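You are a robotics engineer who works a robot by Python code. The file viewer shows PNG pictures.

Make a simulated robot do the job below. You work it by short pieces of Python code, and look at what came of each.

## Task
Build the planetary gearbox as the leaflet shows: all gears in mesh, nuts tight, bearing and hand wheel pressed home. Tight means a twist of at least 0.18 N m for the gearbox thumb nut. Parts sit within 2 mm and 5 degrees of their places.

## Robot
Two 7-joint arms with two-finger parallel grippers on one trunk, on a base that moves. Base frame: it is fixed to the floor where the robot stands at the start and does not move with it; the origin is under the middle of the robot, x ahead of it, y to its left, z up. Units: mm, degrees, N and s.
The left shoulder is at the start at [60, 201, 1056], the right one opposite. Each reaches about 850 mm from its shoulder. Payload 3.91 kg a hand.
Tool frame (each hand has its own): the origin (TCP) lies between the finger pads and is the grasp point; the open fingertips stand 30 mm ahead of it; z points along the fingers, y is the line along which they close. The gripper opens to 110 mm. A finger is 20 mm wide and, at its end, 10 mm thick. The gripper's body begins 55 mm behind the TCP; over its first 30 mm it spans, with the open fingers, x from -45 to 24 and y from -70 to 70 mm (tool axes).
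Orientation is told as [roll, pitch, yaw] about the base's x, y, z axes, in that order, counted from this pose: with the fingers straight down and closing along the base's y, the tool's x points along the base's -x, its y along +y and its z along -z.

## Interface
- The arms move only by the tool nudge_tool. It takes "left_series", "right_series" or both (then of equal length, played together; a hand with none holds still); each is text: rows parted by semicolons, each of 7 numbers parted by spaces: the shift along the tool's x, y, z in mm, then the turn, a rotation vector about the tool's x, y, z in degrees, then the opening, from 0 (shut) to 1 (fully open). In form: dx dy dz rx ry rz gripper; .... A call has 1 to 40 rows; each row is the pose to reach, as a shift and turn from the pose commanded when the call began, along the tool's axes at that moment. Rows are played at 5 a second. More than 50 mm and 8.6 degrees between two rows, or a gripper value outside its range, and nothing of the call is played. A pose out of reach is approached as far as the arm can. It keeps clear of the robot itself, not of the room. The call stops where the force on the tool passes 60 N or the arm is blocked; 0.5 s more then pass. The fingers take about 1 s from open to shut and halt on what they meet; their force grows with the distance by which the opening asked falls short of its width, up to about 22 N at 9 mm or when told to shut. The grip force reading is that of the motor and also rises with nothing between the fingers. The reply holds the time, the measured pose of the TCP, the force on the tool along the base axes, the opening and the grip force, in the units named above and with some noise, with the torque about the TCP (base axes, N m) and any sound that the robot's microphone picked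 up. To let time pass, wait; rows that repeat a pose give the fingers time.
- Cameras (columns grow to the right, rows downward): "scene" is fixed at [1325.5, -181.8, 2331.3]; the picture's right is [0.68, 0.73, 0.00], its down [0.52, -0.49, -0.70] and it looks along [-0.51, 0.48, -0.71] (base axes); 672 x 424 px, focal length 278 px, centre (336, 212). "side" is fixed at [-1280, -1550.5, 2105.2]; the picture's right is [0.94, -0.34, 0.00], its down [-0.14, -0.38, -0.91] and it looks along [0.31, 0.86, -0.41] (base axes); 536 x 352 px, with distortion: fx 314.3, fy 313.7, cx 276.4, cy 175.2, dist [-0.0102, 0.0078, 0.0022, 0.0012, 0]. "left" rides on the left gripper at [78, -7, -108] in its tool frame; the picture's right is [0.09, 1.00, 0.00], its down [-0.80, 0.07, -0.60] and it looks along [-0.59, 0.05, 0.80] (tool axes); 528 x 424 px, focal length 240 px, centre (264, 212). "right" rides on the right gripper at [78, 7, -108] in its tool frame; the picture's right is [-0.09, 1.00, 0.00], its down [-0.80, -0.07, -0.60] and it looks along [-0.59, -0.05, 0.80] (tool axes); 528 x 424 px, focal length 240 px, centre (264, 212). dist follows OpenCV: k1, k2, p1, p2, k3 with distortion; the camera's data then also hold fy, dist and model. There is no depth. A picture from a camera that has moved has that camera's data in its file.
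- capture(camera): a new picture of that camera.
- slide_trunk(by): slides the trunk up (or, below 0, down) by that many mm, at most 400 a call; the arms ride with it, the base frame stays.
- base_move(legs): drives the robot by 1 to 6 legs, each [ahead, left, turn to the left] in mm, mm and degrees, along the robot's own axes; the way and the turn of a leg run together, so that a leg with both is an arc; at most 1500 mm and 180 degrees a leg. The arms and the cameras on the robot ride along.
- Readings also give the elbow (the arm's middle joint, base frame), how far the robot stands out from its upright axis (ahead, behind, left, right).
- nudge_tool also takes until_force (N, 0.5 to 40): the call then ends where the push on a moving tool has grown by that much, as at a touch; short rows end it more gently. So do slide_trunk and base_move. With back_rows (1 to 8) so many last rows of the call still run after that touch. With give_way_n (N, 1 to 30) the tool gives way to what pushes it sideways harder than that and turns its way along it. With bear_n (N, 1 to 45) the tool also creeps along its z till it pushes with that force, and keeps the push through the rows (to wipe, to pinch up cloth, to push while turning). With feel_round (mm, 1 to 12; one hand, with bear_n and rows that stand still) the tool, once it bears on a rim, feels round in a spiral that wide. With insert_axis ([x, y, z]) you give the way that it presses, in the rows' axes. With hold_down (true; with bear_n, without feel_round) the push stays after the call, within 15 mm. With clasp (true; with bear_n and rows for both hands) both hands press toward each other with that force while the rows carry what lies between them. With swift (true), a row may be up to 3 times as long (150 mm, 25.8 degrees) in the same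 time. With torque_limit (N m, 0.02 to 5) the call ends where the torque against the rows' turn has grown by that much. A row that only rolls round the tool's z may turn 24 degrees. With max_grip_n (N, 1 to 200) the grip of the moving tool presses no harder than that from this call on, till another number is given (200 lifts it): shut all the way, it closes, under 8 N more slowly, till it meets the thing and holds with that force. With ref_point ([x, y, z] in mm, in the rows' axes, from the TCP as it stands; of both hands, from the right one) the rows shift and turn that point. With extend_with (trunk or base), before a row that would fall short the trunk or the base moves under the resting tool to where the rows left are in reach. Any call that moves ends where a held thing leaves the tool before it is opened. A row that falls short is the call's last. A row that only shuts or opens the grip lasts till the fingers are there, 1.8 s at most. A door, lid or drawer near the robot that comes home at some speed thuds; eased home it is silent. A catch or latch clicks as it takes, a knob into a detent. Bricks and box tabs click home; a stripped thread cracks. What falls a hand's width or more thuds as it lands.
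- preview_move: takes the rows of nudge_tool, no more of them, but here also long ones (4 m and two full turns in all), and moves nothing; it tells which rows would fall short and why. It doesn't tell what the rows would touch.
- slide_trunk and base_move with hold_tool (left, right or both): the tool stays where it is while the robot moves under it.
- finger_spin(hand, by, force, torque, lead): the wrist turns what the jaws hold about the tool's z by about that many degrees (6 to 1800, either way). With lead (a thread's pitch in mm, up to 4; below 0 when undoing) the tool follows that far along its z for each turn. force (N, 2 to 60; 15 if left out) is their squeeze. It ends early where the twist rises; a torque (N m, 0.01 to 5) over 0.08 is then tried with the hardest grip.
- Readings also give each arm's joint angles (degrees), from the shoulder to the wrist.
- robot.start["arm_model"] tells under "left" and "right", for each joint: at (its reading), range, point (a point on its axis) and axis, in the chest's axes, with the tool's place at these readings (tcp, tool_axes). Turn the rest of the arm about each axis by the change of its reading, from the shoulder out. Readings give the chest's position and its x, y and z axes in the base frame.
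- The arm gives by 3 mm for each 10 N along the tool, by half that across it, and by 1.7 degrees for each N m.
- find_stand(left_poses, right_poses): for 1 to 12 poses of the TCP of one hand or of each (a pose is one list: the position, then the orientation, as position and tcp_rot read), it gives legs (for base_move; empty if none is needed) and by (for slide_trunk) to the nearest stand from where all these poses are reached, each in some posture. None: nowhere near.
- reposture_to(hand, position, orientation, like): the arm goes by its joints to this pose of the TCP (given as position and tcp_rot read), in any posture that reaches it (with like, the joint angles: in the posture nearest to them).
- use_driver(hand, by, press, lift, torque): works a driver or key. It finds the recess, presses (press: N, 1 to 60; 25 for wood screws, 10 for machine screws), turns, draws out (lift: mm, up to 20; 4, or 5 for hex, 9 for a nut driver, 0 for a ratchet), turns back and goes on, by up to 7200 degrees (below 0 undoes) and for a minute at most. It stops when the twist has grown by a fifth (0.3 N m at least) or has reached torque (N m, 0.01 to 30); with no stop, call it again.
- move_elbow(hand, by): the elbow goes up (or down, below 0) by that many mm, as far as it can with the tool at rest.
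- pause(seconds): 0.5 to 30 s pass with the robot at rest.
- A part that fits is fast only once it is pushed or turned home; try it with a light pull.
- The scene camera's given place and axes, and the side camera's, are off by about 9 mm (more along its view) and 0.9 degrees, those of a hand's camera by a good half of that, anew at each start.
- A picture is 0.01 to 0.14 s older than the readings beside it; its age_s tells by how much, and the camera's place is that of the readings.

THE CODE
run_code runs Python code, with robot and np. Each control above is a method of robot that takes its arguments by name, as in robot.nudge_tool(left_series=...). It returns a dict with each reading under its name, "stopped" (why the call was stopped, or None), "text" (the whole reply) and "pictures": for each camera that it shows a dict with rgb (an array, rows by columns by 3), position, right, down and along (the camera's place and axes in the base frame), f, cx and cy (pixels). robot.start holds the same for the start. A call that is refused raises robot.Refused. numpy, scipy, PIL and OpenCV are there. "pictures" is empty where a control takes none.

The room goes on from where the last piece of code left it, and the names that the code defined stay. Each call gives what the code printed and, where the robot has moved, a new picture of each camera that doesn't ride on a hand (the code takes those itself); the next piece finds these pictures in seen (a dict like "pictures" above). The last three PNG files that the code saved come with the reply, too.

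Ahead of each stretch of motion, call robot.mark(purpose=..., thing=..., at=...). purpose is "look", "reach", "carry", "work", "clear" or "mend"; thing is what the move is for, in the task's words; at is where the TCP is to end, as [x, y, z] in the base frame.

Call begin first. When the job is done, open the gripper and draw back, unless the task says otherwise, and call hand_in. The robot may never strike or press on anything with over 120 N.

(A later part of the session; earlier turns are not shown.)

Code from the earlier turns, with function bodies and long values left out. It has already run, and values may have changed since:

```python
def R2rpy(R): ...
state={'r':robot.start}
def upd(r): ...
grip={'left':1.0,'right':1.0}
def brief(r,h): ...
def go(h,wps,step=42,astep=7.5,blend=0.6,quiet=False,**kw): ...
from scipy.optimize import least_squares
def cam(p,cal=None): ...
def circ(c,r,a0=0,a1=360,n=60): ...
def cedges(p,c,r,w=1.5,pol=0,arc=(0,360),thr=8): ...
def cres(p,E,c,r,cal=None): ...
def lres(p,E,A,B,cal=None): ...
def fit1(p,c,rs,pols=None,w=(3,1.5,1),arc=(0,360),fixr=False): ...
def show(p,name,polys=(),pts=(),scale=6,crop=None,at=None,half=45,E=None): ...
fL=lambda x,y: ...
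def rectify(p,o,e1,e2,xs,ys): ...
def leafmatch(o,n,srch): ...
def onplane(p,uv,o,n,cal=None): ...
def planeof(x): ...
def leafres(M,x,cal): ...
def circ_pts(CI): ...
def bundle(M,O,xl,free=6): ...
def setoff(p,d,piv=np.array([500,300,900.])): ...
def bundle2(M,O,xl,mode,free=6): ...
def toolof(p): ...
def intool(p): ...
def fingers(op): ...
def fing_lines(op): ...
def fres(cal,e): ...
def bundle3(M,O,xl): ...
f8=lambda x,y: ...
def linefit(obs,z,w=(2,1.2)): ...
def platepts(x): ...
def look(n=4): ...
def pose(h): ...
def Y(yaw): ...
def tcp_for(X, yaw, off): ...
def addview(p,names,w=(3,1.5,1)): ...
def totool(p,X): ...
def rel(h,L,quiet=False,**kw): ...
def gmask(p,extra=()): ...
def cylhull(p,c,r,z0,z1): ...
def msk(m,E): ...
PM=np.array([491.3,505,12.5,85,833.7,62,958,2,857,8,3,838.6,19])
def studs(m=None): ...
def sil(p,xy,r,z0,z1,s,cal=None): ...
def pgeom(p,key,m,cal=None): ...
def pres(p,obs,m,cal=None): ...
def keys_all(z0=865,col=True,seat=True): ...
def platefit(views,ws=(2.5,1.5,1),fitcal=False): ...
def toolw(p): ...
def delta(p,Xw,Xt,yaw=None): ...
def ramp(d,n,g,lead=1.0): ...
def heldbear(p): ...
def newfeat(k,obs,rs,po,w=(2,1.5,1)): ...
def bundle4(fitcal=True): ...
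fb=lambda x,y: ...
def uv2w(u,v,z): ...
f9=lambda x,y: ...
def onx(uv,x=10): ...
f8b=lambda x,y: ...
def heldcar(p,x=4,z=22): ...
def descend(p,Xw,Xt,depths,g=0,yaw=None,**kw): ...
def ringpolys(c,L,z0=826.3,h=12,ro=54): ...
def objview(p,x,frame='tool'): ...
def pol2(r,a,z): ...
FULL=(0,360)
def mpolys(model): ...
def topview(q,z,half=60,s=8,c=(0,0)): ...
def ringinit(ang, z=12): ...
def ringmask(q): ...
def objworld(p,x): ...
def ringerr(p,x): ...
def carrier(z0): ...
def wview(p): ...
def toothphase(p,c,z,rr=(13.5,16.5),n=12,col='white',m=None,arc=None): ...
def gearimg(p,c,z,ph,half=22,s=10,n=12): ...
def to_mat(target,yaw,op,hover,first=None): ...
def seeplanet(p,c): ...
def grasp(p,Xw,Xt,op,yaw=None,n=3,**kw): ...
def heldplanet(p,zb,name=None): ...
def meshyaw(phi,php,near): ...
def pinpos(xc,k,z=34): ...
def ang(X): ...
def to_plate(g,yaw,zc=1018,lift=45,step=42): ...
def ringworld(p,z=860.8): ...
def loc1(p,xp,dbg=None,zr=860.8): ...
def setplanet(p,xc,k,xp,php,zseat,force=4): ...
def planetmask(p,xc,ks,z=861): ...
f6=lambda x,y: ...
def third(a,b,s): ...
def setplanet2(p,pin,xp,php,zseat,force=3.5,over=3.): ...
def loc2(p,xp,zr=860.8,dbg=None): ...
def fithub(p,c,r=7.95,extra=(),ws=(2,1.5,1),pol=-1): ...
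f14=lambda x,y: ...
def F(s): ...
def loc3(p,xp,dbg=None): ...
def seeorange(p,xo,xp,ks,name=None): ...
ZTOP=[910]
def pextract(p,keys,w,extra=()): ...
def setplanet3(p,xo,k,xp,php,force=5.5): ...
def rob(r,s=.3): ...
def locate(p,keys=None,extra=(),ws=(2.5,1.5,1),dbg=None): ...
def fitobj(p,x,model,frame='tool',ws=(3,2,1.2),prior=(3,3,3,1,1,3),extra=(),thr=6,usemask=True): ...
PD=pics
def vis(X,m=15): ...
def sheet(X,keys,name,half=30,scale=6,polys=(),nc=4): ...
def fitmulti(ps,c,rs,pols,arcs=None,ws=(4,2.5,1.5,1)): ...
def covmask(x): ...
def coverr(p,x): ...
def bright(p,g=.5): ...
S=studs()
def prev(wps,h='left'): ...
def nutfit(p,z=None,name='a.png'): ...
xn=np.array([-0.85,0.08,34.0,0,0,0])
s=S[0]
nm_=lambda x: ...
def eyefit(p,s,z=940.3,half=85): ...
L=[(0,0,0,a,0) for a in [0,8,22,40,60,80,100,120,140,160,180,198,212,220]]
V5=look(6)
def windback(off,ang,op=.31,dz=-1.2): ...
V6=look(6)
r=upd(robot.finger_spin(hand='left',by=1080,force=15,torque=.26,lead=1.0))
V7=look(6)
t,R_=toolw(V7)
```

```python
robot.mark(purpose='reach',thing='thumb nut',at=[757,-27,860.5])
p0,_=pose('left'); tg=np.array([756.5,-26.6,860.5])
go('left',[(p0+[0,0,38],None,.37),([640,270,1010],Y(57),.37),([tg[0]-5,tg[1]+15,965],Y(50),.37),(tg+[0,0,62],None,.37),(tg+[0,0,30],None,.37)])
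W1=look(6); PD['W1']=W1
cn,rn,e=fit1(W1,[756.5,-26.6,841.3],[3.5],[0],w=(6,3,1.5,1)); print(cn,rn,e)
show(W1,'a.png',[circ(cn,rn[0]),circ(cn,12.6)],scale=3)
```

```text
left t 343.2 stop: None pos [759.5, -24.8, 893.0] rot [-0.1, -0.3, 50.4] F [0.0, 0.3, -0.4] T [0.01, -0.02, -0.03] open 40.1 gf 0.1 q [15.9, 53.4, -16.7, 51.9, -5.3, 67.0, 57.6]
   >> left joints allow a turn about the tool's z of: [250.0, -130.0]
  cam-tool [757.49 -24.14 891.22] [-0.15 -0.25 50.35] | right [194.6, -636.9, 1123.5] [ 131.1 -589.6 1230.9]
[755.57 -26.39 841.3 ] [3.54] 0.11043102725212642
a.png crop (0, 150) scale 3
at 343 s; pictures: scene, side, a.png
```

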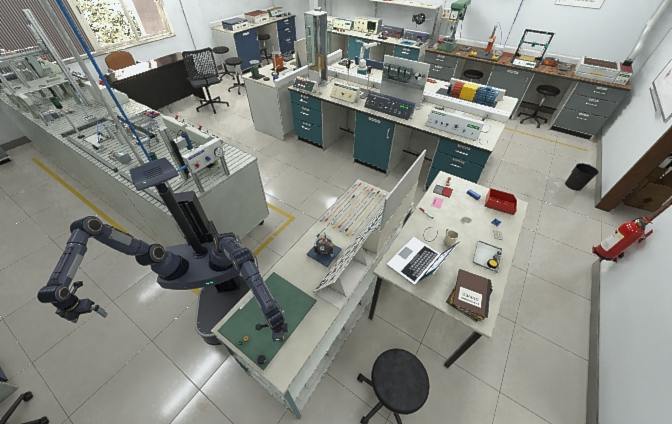

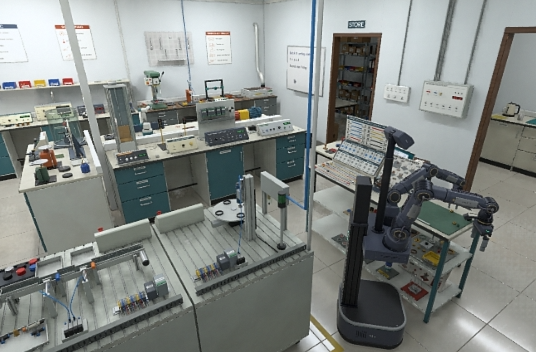

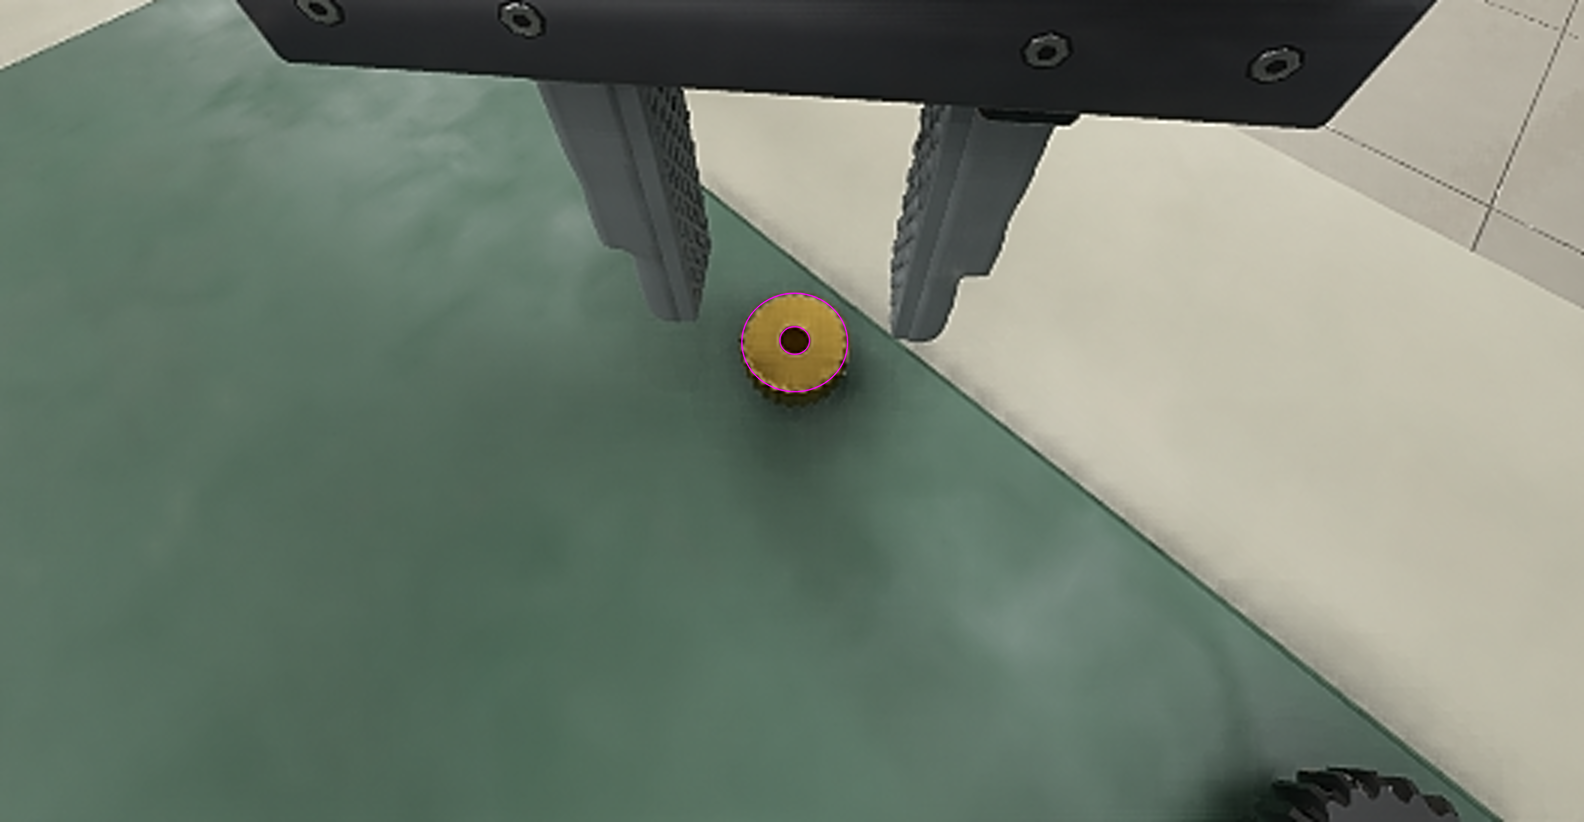

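```python
grasp(W1,[*cn[:2],841.3],[0.2,0,19.3],.37,yaw=50)
W2=look(6); PD['W2']=W2
nt=nutfit(W2,name='b.png')
assert 23.5<state['r']['left_opening']<27 and state['r']['left_grasp_force']>15
xn=np.array([nt[0]+.2,nt[1],nt[2]+15,0,0,0]); s=S[1]
robot.mark(purpose='carry',thing='thumb nut',at=[s[0],s[1],977])
g=tcp_for([*s,965.5],115,xn[:3]); print(g)
to_plate(g,115,zc=1022,lift=55)
W3=look(6); PD['W3']=W3
KS=[k for k in keys_all(943,col=False,seat=False)+[('edge',2)] if not(k[0]=='stud' and k[1]==0)]
locate(W3,keys=KS,extra=nm_(xn),dbg='a.png')
o=objworld(W3,xn)[0]; print(o,o[:2]-s,R2rpy(toolw(W3)[1]))
nutfit(W3,z=nt[2],name=None); ce=eyefit(W3,s)
```

```text
d [ 2.88  0.12 30.61 -0.15  0.25  0.35]
left t 345.1 stop: None pos [755.9, -26.5, 860.5] rot [0.1, -0.2, 49.9] F [0.1, 0.0, -0.2] T [0.0, 0.03, 0.0] open 25.0 gf 22.0 q [16.6, 55.9, -16.5, 53.0, -5.1, 63.4, 57.3]
   >> left joints allow a turn about the tool's z of: [250.0, -130.0]
  cam-tool [755.27 -27.13 860.8 ] [ 0.02 -0.15 49.77] | right [194.6, -636.9, 1123.5] [ 131.1 -589.6 1230.8]
  nut top in tool [-1.12  0.12 19.35] [3.54] 0.12144293377960907
b.png crop (225, 196) scale 12
[449.45 549.34 999.85]
left t 349.9 stop: None pos [454.1, 548.6, 998.9] rot [0.0, -0.2, 115.0] F [-0.1, 0.1, -0.1] T [-0.02, -0.02, -0.03] open 25.0 gf 22.4 q [80.2, 38.9, -33.8, 40.2, 25.3, 85.2, 43.8]
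   >> left joints allow a turn about the tool's z of: [230.0, -130.0]
  cam-tool [450.74 548.3  999.9 ] [  0.04  -0.07 114.9 ] | right [194.0, -634.7, 1122.6] [ 131.5 -589.9 1231.5]
  locate [ 1.09 -0.25 -1.71  0.15 -0.05 -0.03] sd [0.3  0.15 0.21] med 0.1 3
a.png crop (0, 150) scale 3
[451.46 549.25 963.99] [ 2.5  -0.87] [ -0.07  -0.19 114.87]
  nut top in tool [-1.22 -0.03 19.35] [3.64] 0.1130357212405147
  eyelet-stud [-0.52 -0.28] 0.3066221750846939
at 350 s; pictures: scene, side, b.png, a.png
```

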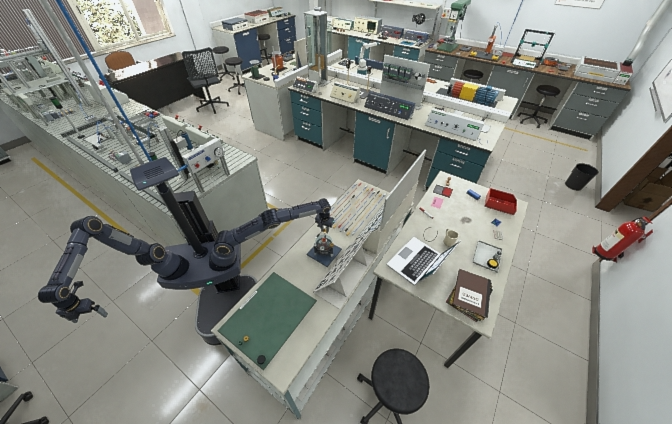

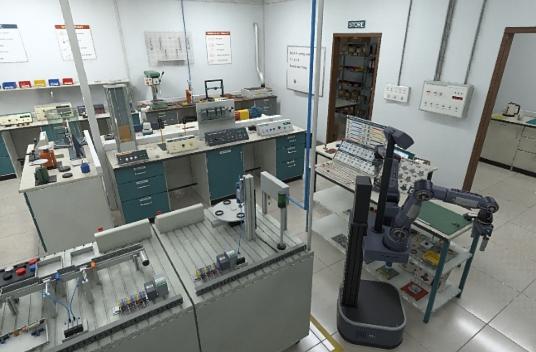

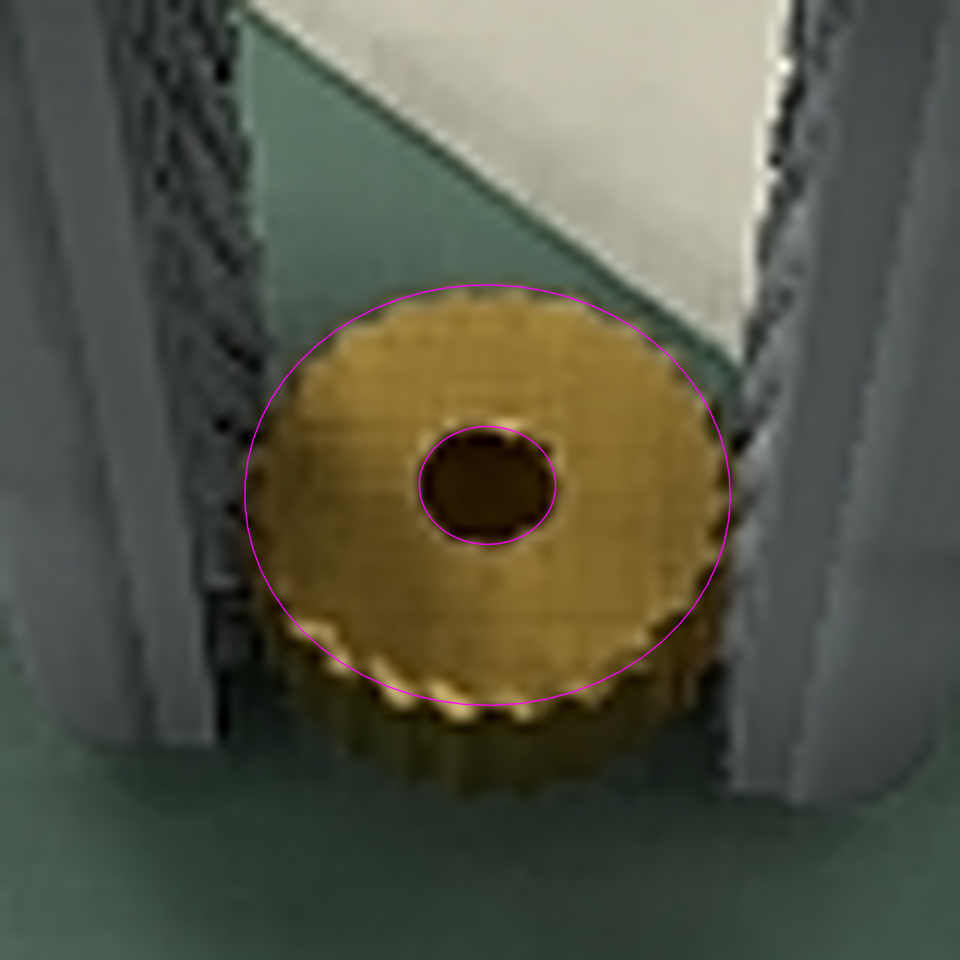

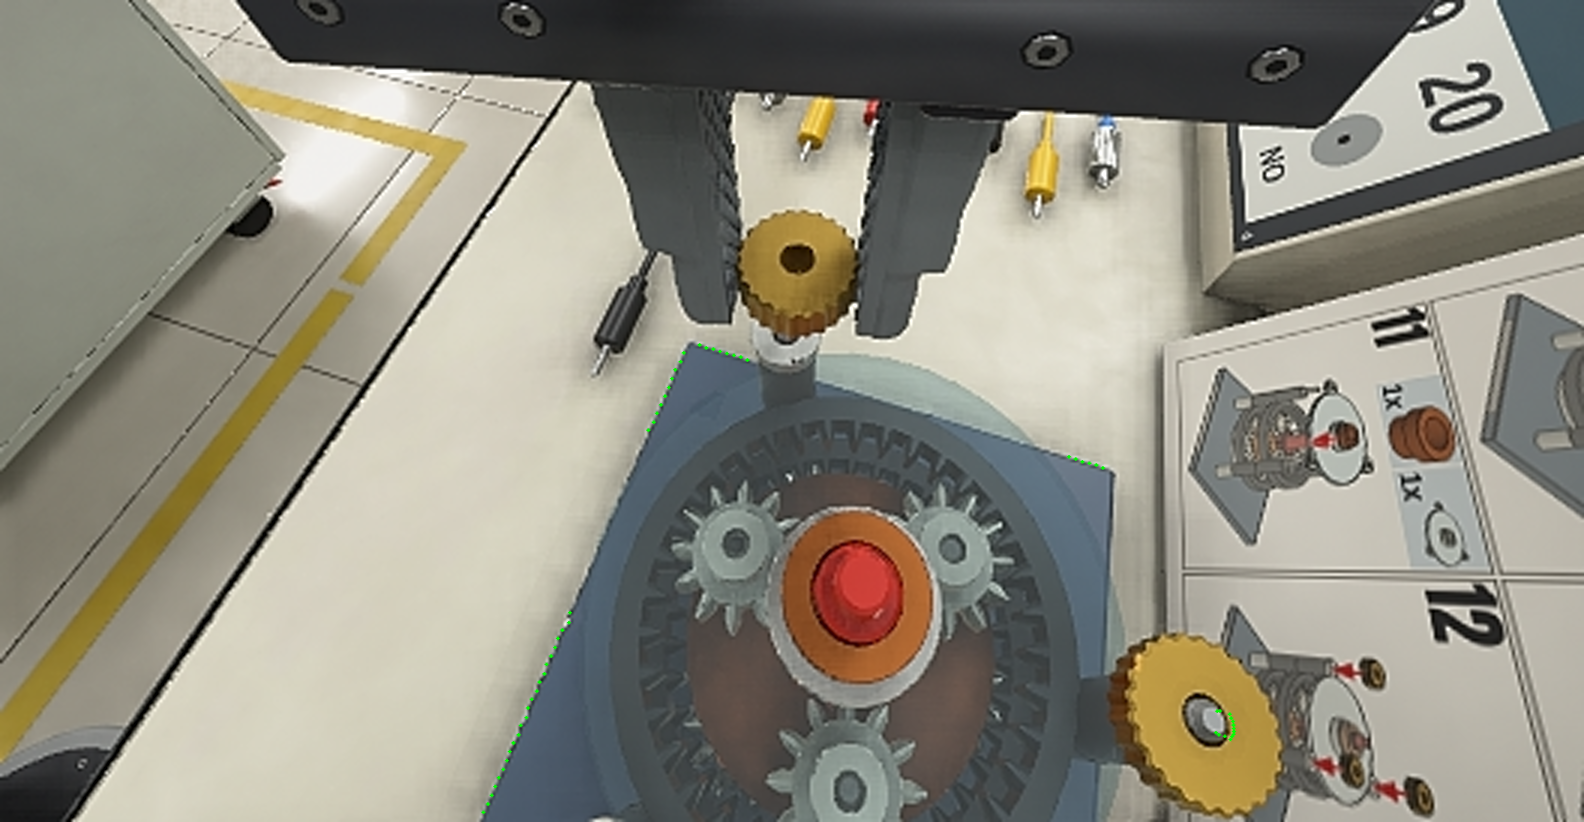

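```python
def locate2(p,circs,keys,extra=(),ws=(3,2,1.2),dbg=None):
    d=np.zeros(6); setoff(p,d,p['_c0']); m=gmask(p,extra)
    for w in ws:
        ob=pextract(p,keys,w,extra); oc=[]
        for c,r,pol,arc in circs:
            R_,c_,f_=cam(p)
            if (np.array(c)-c_)@R_[:,2]<25: continue
            if arc=='near': az=np.degrees(np.arctan2(*(c_[:2]-np.array(c[:2]))[::-1])); arc=(az-85,az+85)
            if arc=='far': az=np.degrees(np.arctan2(*(c_[:2]-np.array(c[:2]))[::-1])); arc=(az+95,az+265)
            E=msk(m,cedges(p,np.array(c,float),r,w,pol,arc,5))
            if len(E)>=6: oc.append((np.array(c,float),r,E))
        def F(x):
            setoff(p,x,p['_c0']); k=.5 if w>2 else .3
            return np.concatenate([x/np.array([.9,.9,.9,.08,.08,.08])*.2,rob(pres(p,ob,PM),k)]+[rob(cres(p,E,c,r),k)*min(1,np.sqrt(15/len(E))) for c,r,E in oc])
        s_=least_squares(F,d); d=s_.x; F(d)
    print('  locate2',d,'sd',np.sqrt(np.diag(np.linalg.inv(s_.jac.T@s_.jac)))[:3]*.2,[(len(E),round(float(np.median(abs(cres(p,E,c,r)))),2)) for c,r,E in oc])
    if dbg: show(p,dbg,[circ(c,r) for c,r,E in oc],E=np.vstack([E for k,E in ob]+[E for c,r,E in oc]),scale=3)
    return d
BC=[490.64,504.62,958.3]
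def CIRCS(nuts,eyes): return [(BC,14.0,0,'far'),(BC,8.5,0,'near')]+[([*S[i],955.3],3.55,1*0,FULL) for i in nuts]+[([*S[i],940.3],8.87,0,'near') for i in eyes]
ZTOP[0]=910
locate2(W3,CIRCS([0],[1]),[('edge',i) for i in range(4)],extra=nm_(xn),dbg='a.png')
o=objworld(W3,xn)[0]; print(o,o[:2]-s,R2rpy(toolw(W3)[1])); ce=eyefit(W3,s)
show(W3,'b.png',[circ([*s,940.3],8.87),circ([*s,940.3],3.0),circ([*s,958.4],3.0),circ(o,3.4)],at=[*s,955],half=35,scale=14)
```

```text
locate2 [ 1.96 -0.01 -0.03  0.01 -0.01 -0.  ] sd [0.09 0.09 0.12] [(64, 0.1), (49, 0.16), (49, 0.52), (18, 0.2)]
a.png crop (0, 150) scale 3
[452.2  549.14 965.53] [ 3.25 -0.98] [  0.02  -0.08 114.9 ]
  eyelet-stud [-0.32  0.07] 0.24784425089292494
b.png crop (227, 216) scale 14
at 350 s; pictures: a.png, b.png
```

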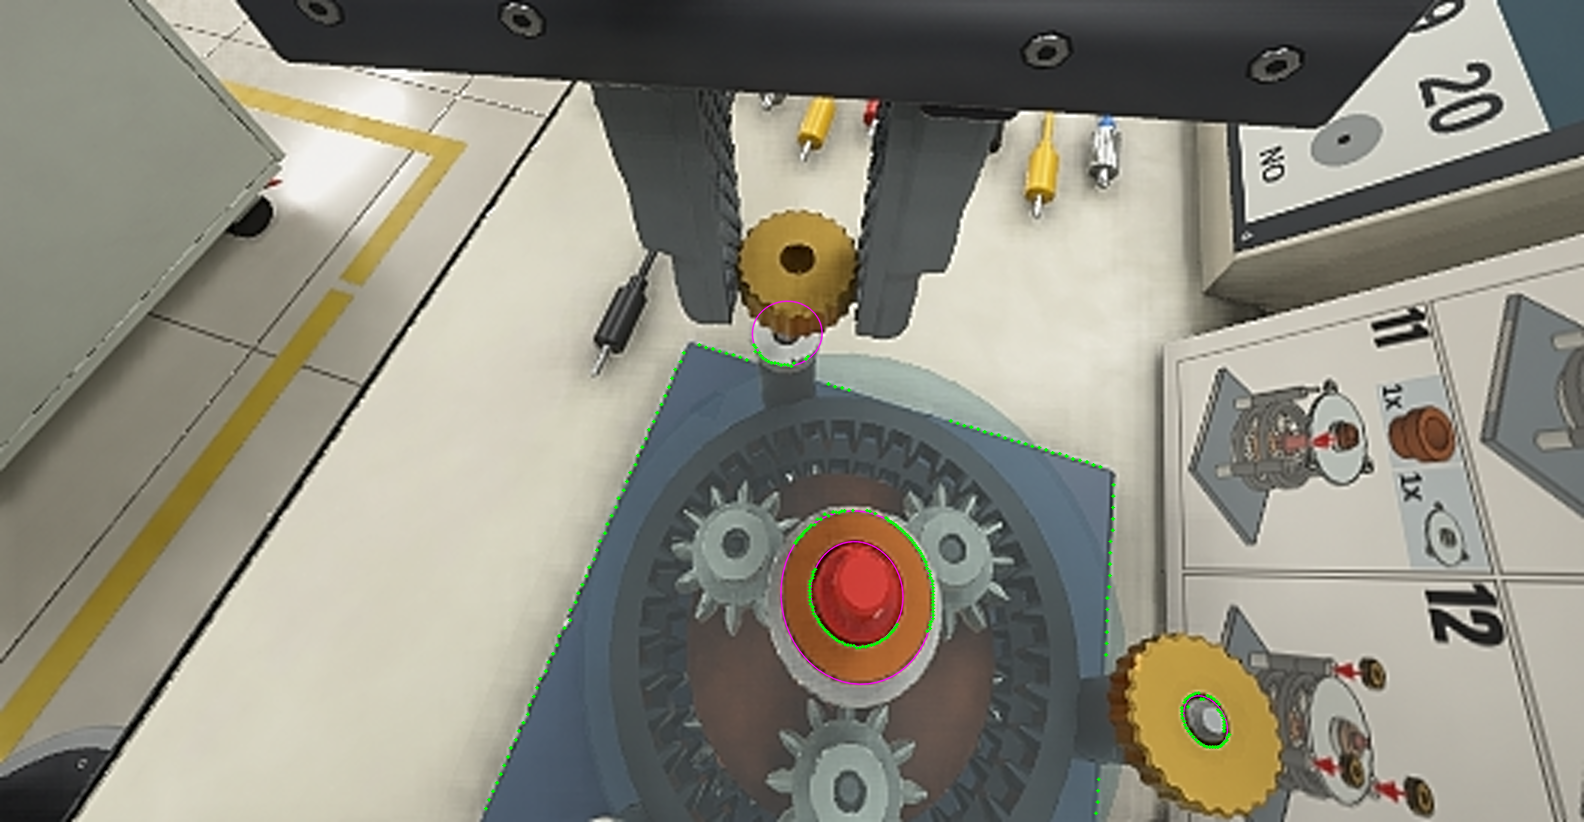

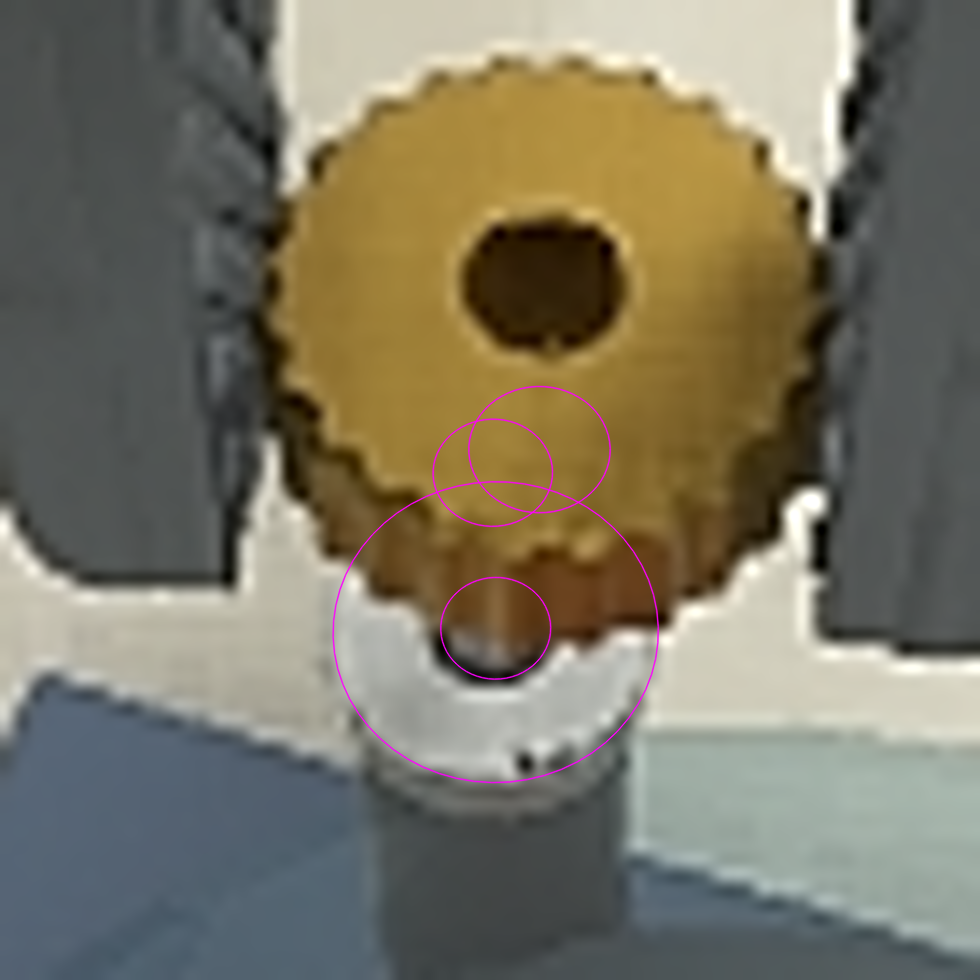

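```python
xn[:2]=[-1.05,0.03]
descend(W3,s+[-.1,0],xn[:3],[2,4.5],yaw=114.9)
W4=look(6); PD['W4']=W4
locate2(W4,CIRCS([0],[1]),[('edge',i) for i in range(4)],extra=nm_(xn))
o=objworld(W4,xn)[0]; print(o,o[:2]-s,R2rpy(toolw(W4)[1]))
if np.linalg.norm(o[:2]-s)<1.3:
    descend(W4,s+[-.1,0],xn[:3],[1.5,3,5,7,10,13,16,18,20,22,24],yaw=114.9,until_force=4)
    W5=look(6); PD['W5']=W5
    locate2(W5,CIRCS([0],[]),[('edge',i) for i in range(4)],extra=nm_(xn))
    o=objworld(W5,xn)[0]; print(o,o[:2]-s,R2rpy(toolw(W5)[1]))
    show(W5,'a.png',[circ([*s,958.4],1.8)],at=[*s,955],half=35,scale=14)
```

```text
first [-2.19  2.72  2.    0.01  0.04 -0.    0.  ] last [-2.19  2.72  4.5   0.01  0.04 -0.    0.  ]
left t 350.6 stop: None pos [448.4, 549.1, 993.7] rot [0.1, -0.2, 115.0] F [-0.4, 0.6, -0.3] T [0.01, 0.01, 0.01] open 25.0 gf 22.5 q [80.4, 38.8, -33.8, 41.4, 25.3, 84.2, 43.1]
   >> left joints allow a turn about the tool's z of: [230.0, -130.0]
  cam-tool [447.72 548.28 994.66] [  0.09  -0.11 114.81] | right [194.0, -634.7, 1122.6] [ 131.5 -589.9 1231.5]
  locate2 [ 0.98  0.89 -0.01 -0.02 -0.02  0.06] sd [0.08 0.08 0.11] [(75, 0.17), (51, 0.1), (50, 0.47), (22, 0.41)]
[448.12 550.07 960.28] [-0.83 -0.05] [  0.09  -0.09 114.87]
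  first [ 0.23 -0.66  1.5   0.04  0.04 -0.03  0.  ] last [ 0.27 -0.7  24.    0.04  0.04 -0.03  0.  ]
left t 353.1 stop: stopped in row 10 (left hand): the force on the tool changed by as much as was asked; the commanded pose now lies on the row's line, as far along as the tool got pos [449.7, 548.9, 977.1] rot [0.1, -0.3, 115.0] F [-0.8, 1.1, 0.4] T [0.0, 0.01, 0.0] open 25.0 gf 22.1 q [80.1, 39.7, -33.6, 43.1, 25.4, 81.8, 42.9]
   >> left joints allow a turn about the tool's z of: [230.0, -130.0]
   >> stopped in row 10 (left hand): the force on the tool changed by as much as was asked; the commanded pose now lies on the row's line, as far along as the tool got
  cam-tool [448.3  548.4  977.15] [  0.07  -0.18 114.98] | right [193.9, -634.6, 1122.6] [ 131.3 -589.8 1231.5]
  locate2 [ 0.88  0.99  0.06 -0.05 -0.02 -0.03] sd [0.07 0.07 0.09] [(77, 0.11), (58, 0.14), (59, 0.28)]
[448.7  550.31 942.8 ] [-0.25  0.19] [  0.07  -0.13 114.96]
a.png crop (230, 204) scale 14
at 353 s; pictures: scene, side, a.png
```

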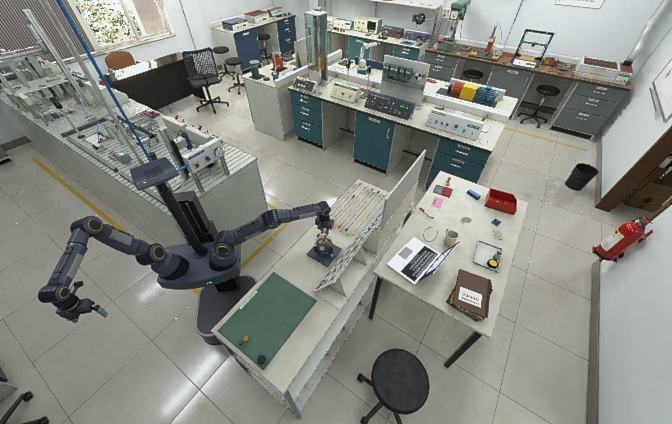

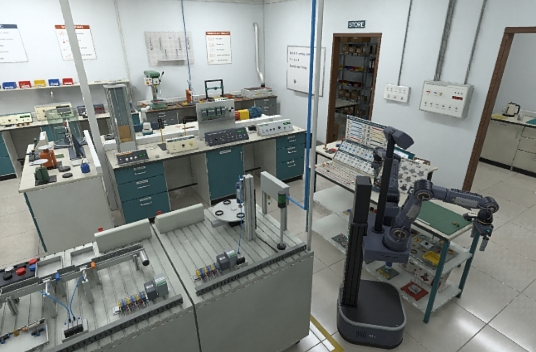

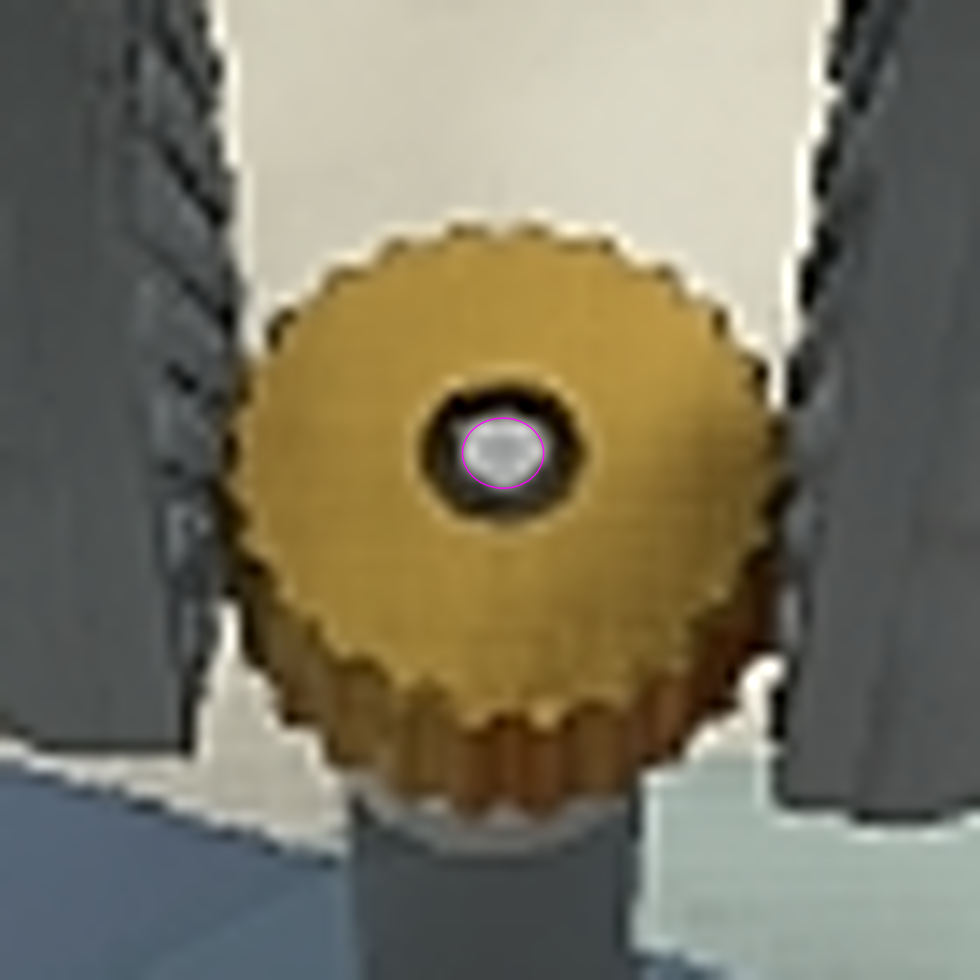

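```python
robot.mark(purpose='work',thing='thumb nut',at=[s[0],s[1],974.5])
L=[(0,0,0,a,0) for a in [0,8,22,40,60,80,100,120,140,160,178,194,206,212]]
r=rel('left',L,bear_n=3,torque_limit=.2,ref_point=[-1.1,0,0])
assert r['stopped'] is None
windback([-1.1,0],150,dz=-1.6)
W6=look(6); PD['W6']=W6
locate2(W6,CIRCS([0],[2]),[('edge',i) for i in range(4)],extra=nm_(xn))
t,R_=toolw(W6); print('tool',t,R2rpy(R_),'stud in tool',totool(W6,[*s,958.4]))
show(W6,'a.png',[circ([*s,957.5],12.6),circ([*s,958.4],1.8)],at=[*s,955],half=35,scale=14)
```

```text
left t 356.4 stop: None pos [450.0, 551.7, 976.2] rot [0.1, 0.0, -97.3] F [0.9, -0.2, 3.2] T [0.02, -0.01, 0.02] open 25.0 gf 22.0 q [93.8, 37.6, 0.5, 42.4, 0.9, 79.9, -160.1]
   >> left joints allow a turn about the tool's z of: [10.0, -350.0]
left t 359.4 stop: None pos [449.8, 549.9, 976.5] rot [0.0, 0.2, 53.0] F [-0.1, 0.2, -0.2] T [0.0, 0.02, 0.0] open 34.2 gf 0.1 q [84.6, 38.6, -22.3, 42.4, 17.3, 81.2, -16.0]
   >> left joints allow a turn about the tool's z of: [160.0, -200.0]
  cam-tool [448.02 551.   976.84] [-0.03  0.19 52.96] | right [194.0, -634.7, 1122.6] [ 131.4 -589.9 1231.5]
  locate2 [ 0.96 -0.85  1.11 -0.02 -0.02  0.03] sd [0.09 0.09 0.07] [(65, 0.28), (43, 0.12), (27, 0.59), (51, 0.39)]
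tool [448.98 550.13 977.94] [-0.06  0.19 52.99] stud in tool [-0.05  0.03 19.54]
a.png crop (230, 205) scale 14
at 359 s; pictures: scene, side, a.png
```

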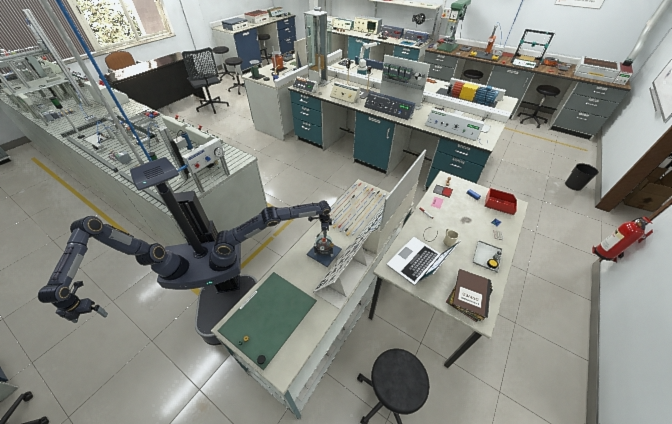

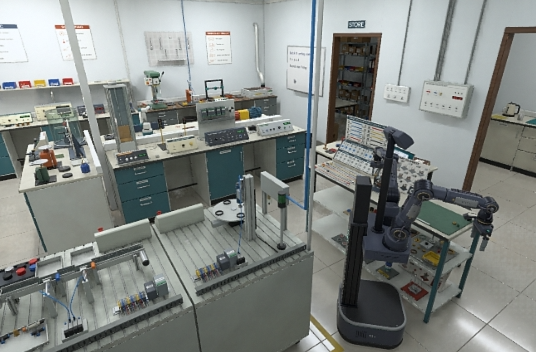

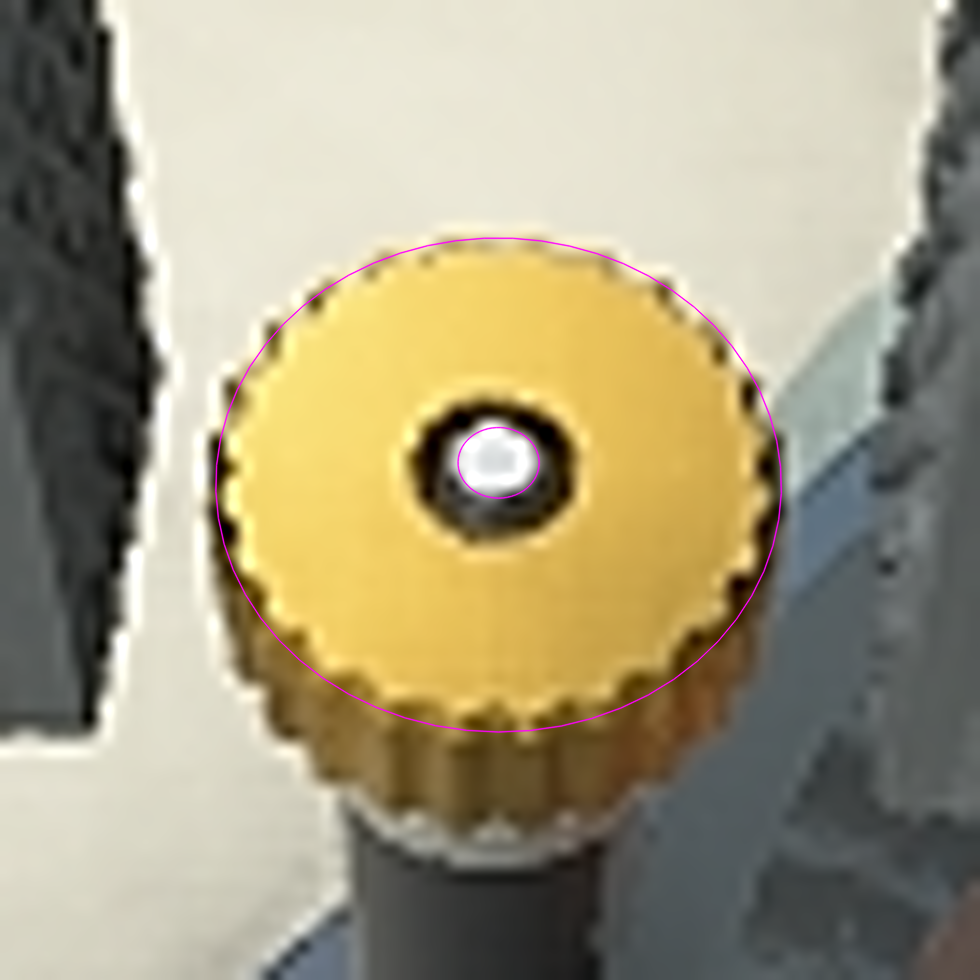

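```python
r=upd(robot.finger_spin(hand='left',by=1080,force=15,torque=.25,lead=1.0)); brief(r,'left'); grip['left']=r['left_opening']/110
print({k:v for k,v in r.items() if not k.startswith(('left','right','pictures','text','chest'))})
W7=look(6); PD['W7']=W7
locate2(W7,CIRCS([0],[2]),[('edge',i) for i in range(4)],extra=nm_(xn),dbg='b.png')
t,R_=toolw(W7); print('tool',t,R2rpy(R_),'stud in tool',totool(W7,[*s,958.4]))
show(W7,'a.png',[circ([*s,955.3],12.6),circ([*s,958.4],1.8)],at=[*s,955],half=35,scale=14)
```

```text
left t 425.1 stop: the twist at the wrist rose to the torque asked for pos [450.3, 549.6, 973.4] rot [-0.3, 0.2, 50.1] F [-0.6, -0.2, 0.3] T [-0.01, 0.02, -0.02] open 38.8 gf 0.1 q [86.4, 38.4, -17.8, 42.7, 14.4, 80.5, -18.1]
   >> fingers rolled: 900.0
   >> strokes: 8
   >> stopped: the twist at the wrist rose to the torque asked for
{'stopped': 'the twist at the wrist rose to the torque asked for', 'time_s': 425.1, 'trunk travel left (down, up)': [-499.0, 91.0], 'robot x, y, heading': [19.1, -120.8, -30.6], 'stands out': [458.0, 287.0, 841.0, 427.0], 'fingers rolled': 900.0, 'strokes': 8}
  cam-tool [448.83 550.03 973.16] [-0.29  0.3  49.88] | right [193.9, -634.7, 1122.6] [ 131.4 -589.9 1231.5]
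  locate2 [-0.07 -0.42  0.88  0.05 -0.08  0.04] sd [0.14 0.1  0.07] [(58, 0.2), (43, 0.11), (47, 0.26)]
b.png crop (0, 150) scale 3
tool [448.86 549.74 974.15] [-0.31  0.22 49.92] stud in tool [-0.41  0.26 15.75]
a.png crop (230, 202) scale 14
at 425 s; pictures: scene, side, b.png, a.png
```

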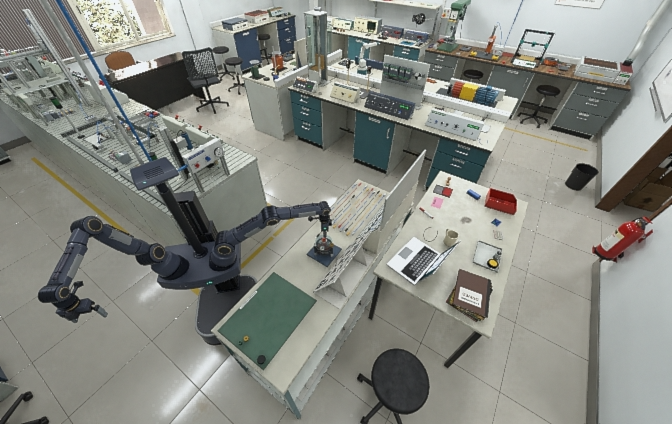

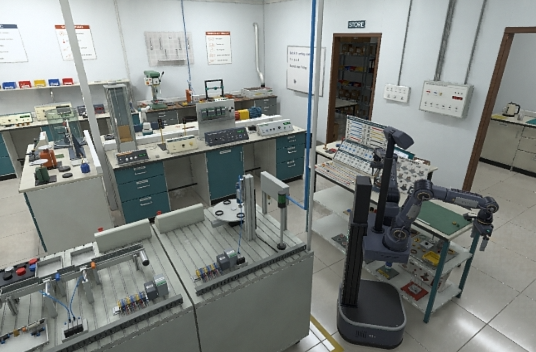

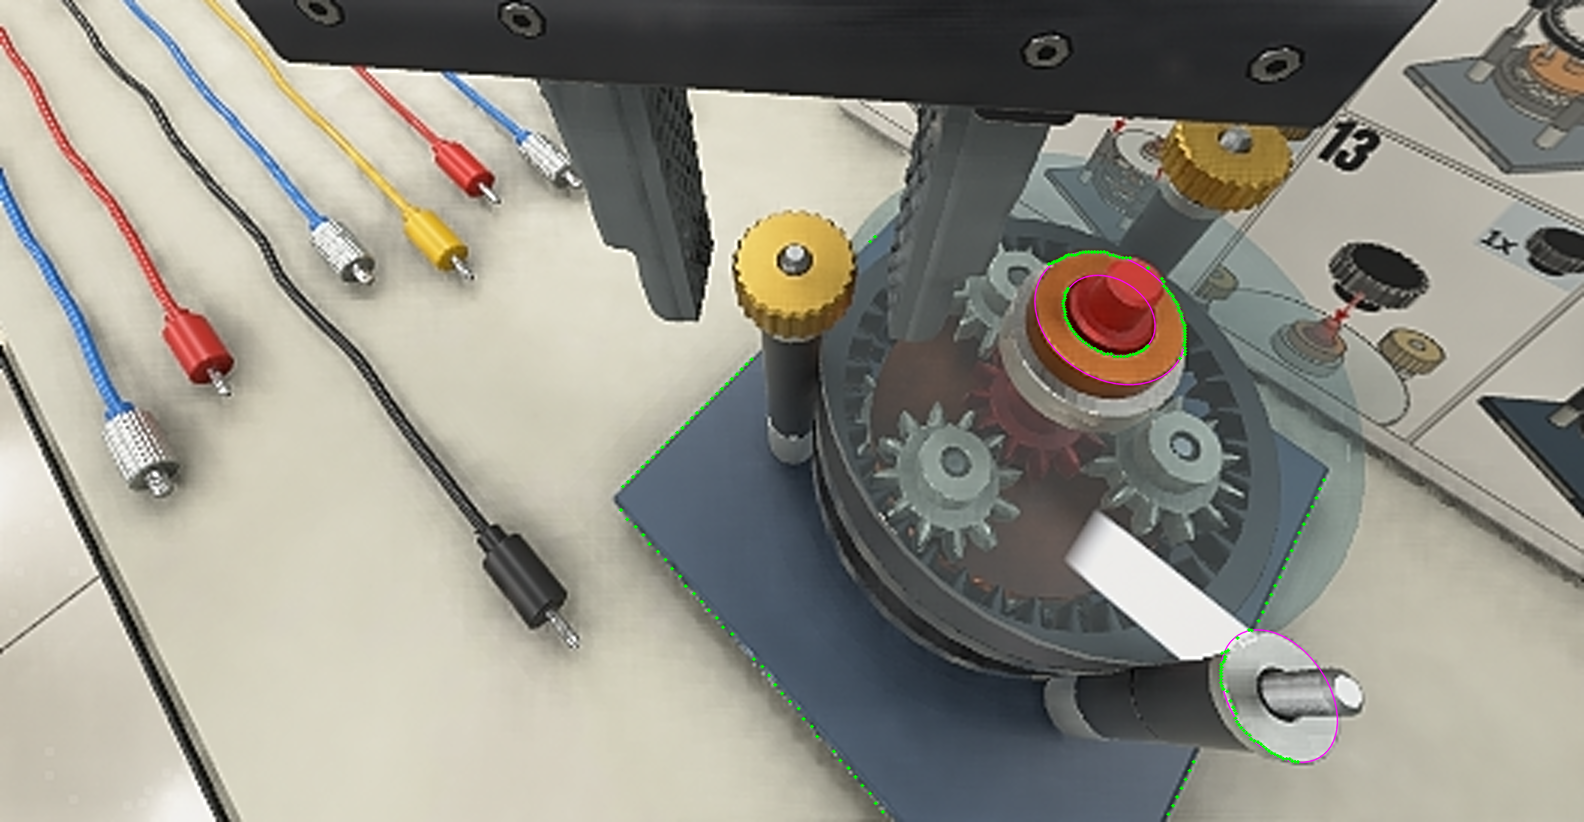

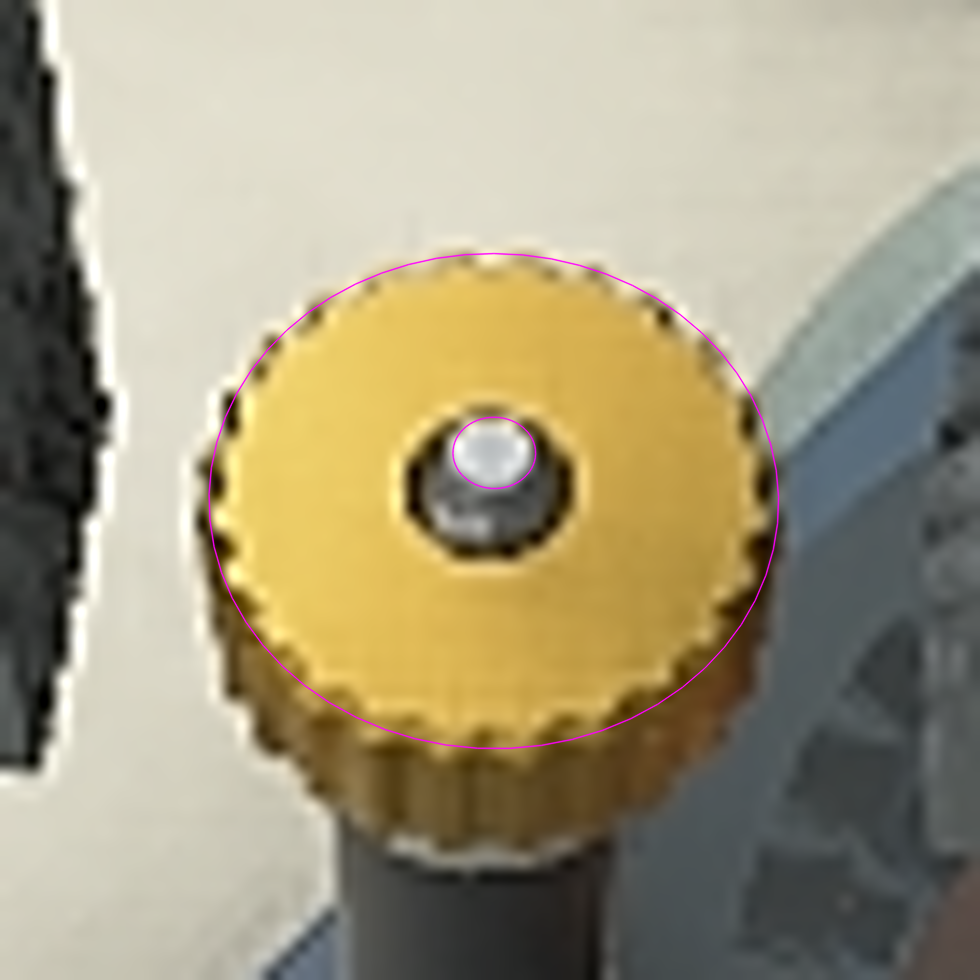

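```python
robot.mark(purpose='reach',thing='thumb nut',at=[633,-164.6,860.5])
p0,_=pose('left'); tg=np.array([632.9,-164.6,860.5])
go('left',[([p0[0],p0[1],1018],None,.37),([515,290,1015],Y(58),.37),([tg[0]-4,tg[1]+15,965],Y(72),.37),(tg+[0,0,62],None,.37),(tg+[0,0,30],None,.37)])
X1=look(6); PD['X1']=X1
cn,rn,e=fit1(X1,[632.9,-164.6,841.3],[3.5],[0],w=(6,3,1.5,1)); print(cn,rn,e)
show(X1,'a.png',[circ(cn,rn[0]),circ(cn,12.6)],scale=3)
```

```text
left t 430.5 stop: None pos [635.5, -163.3, 890.8] rot [0.0, -0.2, 72.3] F [0.3, -0.7, -0.5] T [0.02, 0.03, 0.03] open 41.2 gf 0.1 q [4.8, 44.3, -2.1, 80.5, -22.9, 55.1, 109.6]
   >> left joints allow a turn about the tool's z of: [300.0, -110.0]
  cam-tool [ 632.91 -163.04  890.77] [ 0.03 -0.13 72.21] | right [193.9, -636.4, 1121.7] [ 130.9 -591.6 1230.7]
[ 631.77 -163.92  841.3 ] [3.61] 0.10537854264665822
a.png crop (0, 150) scale 3
at 430 s; pictures: scene, side, a.png
```

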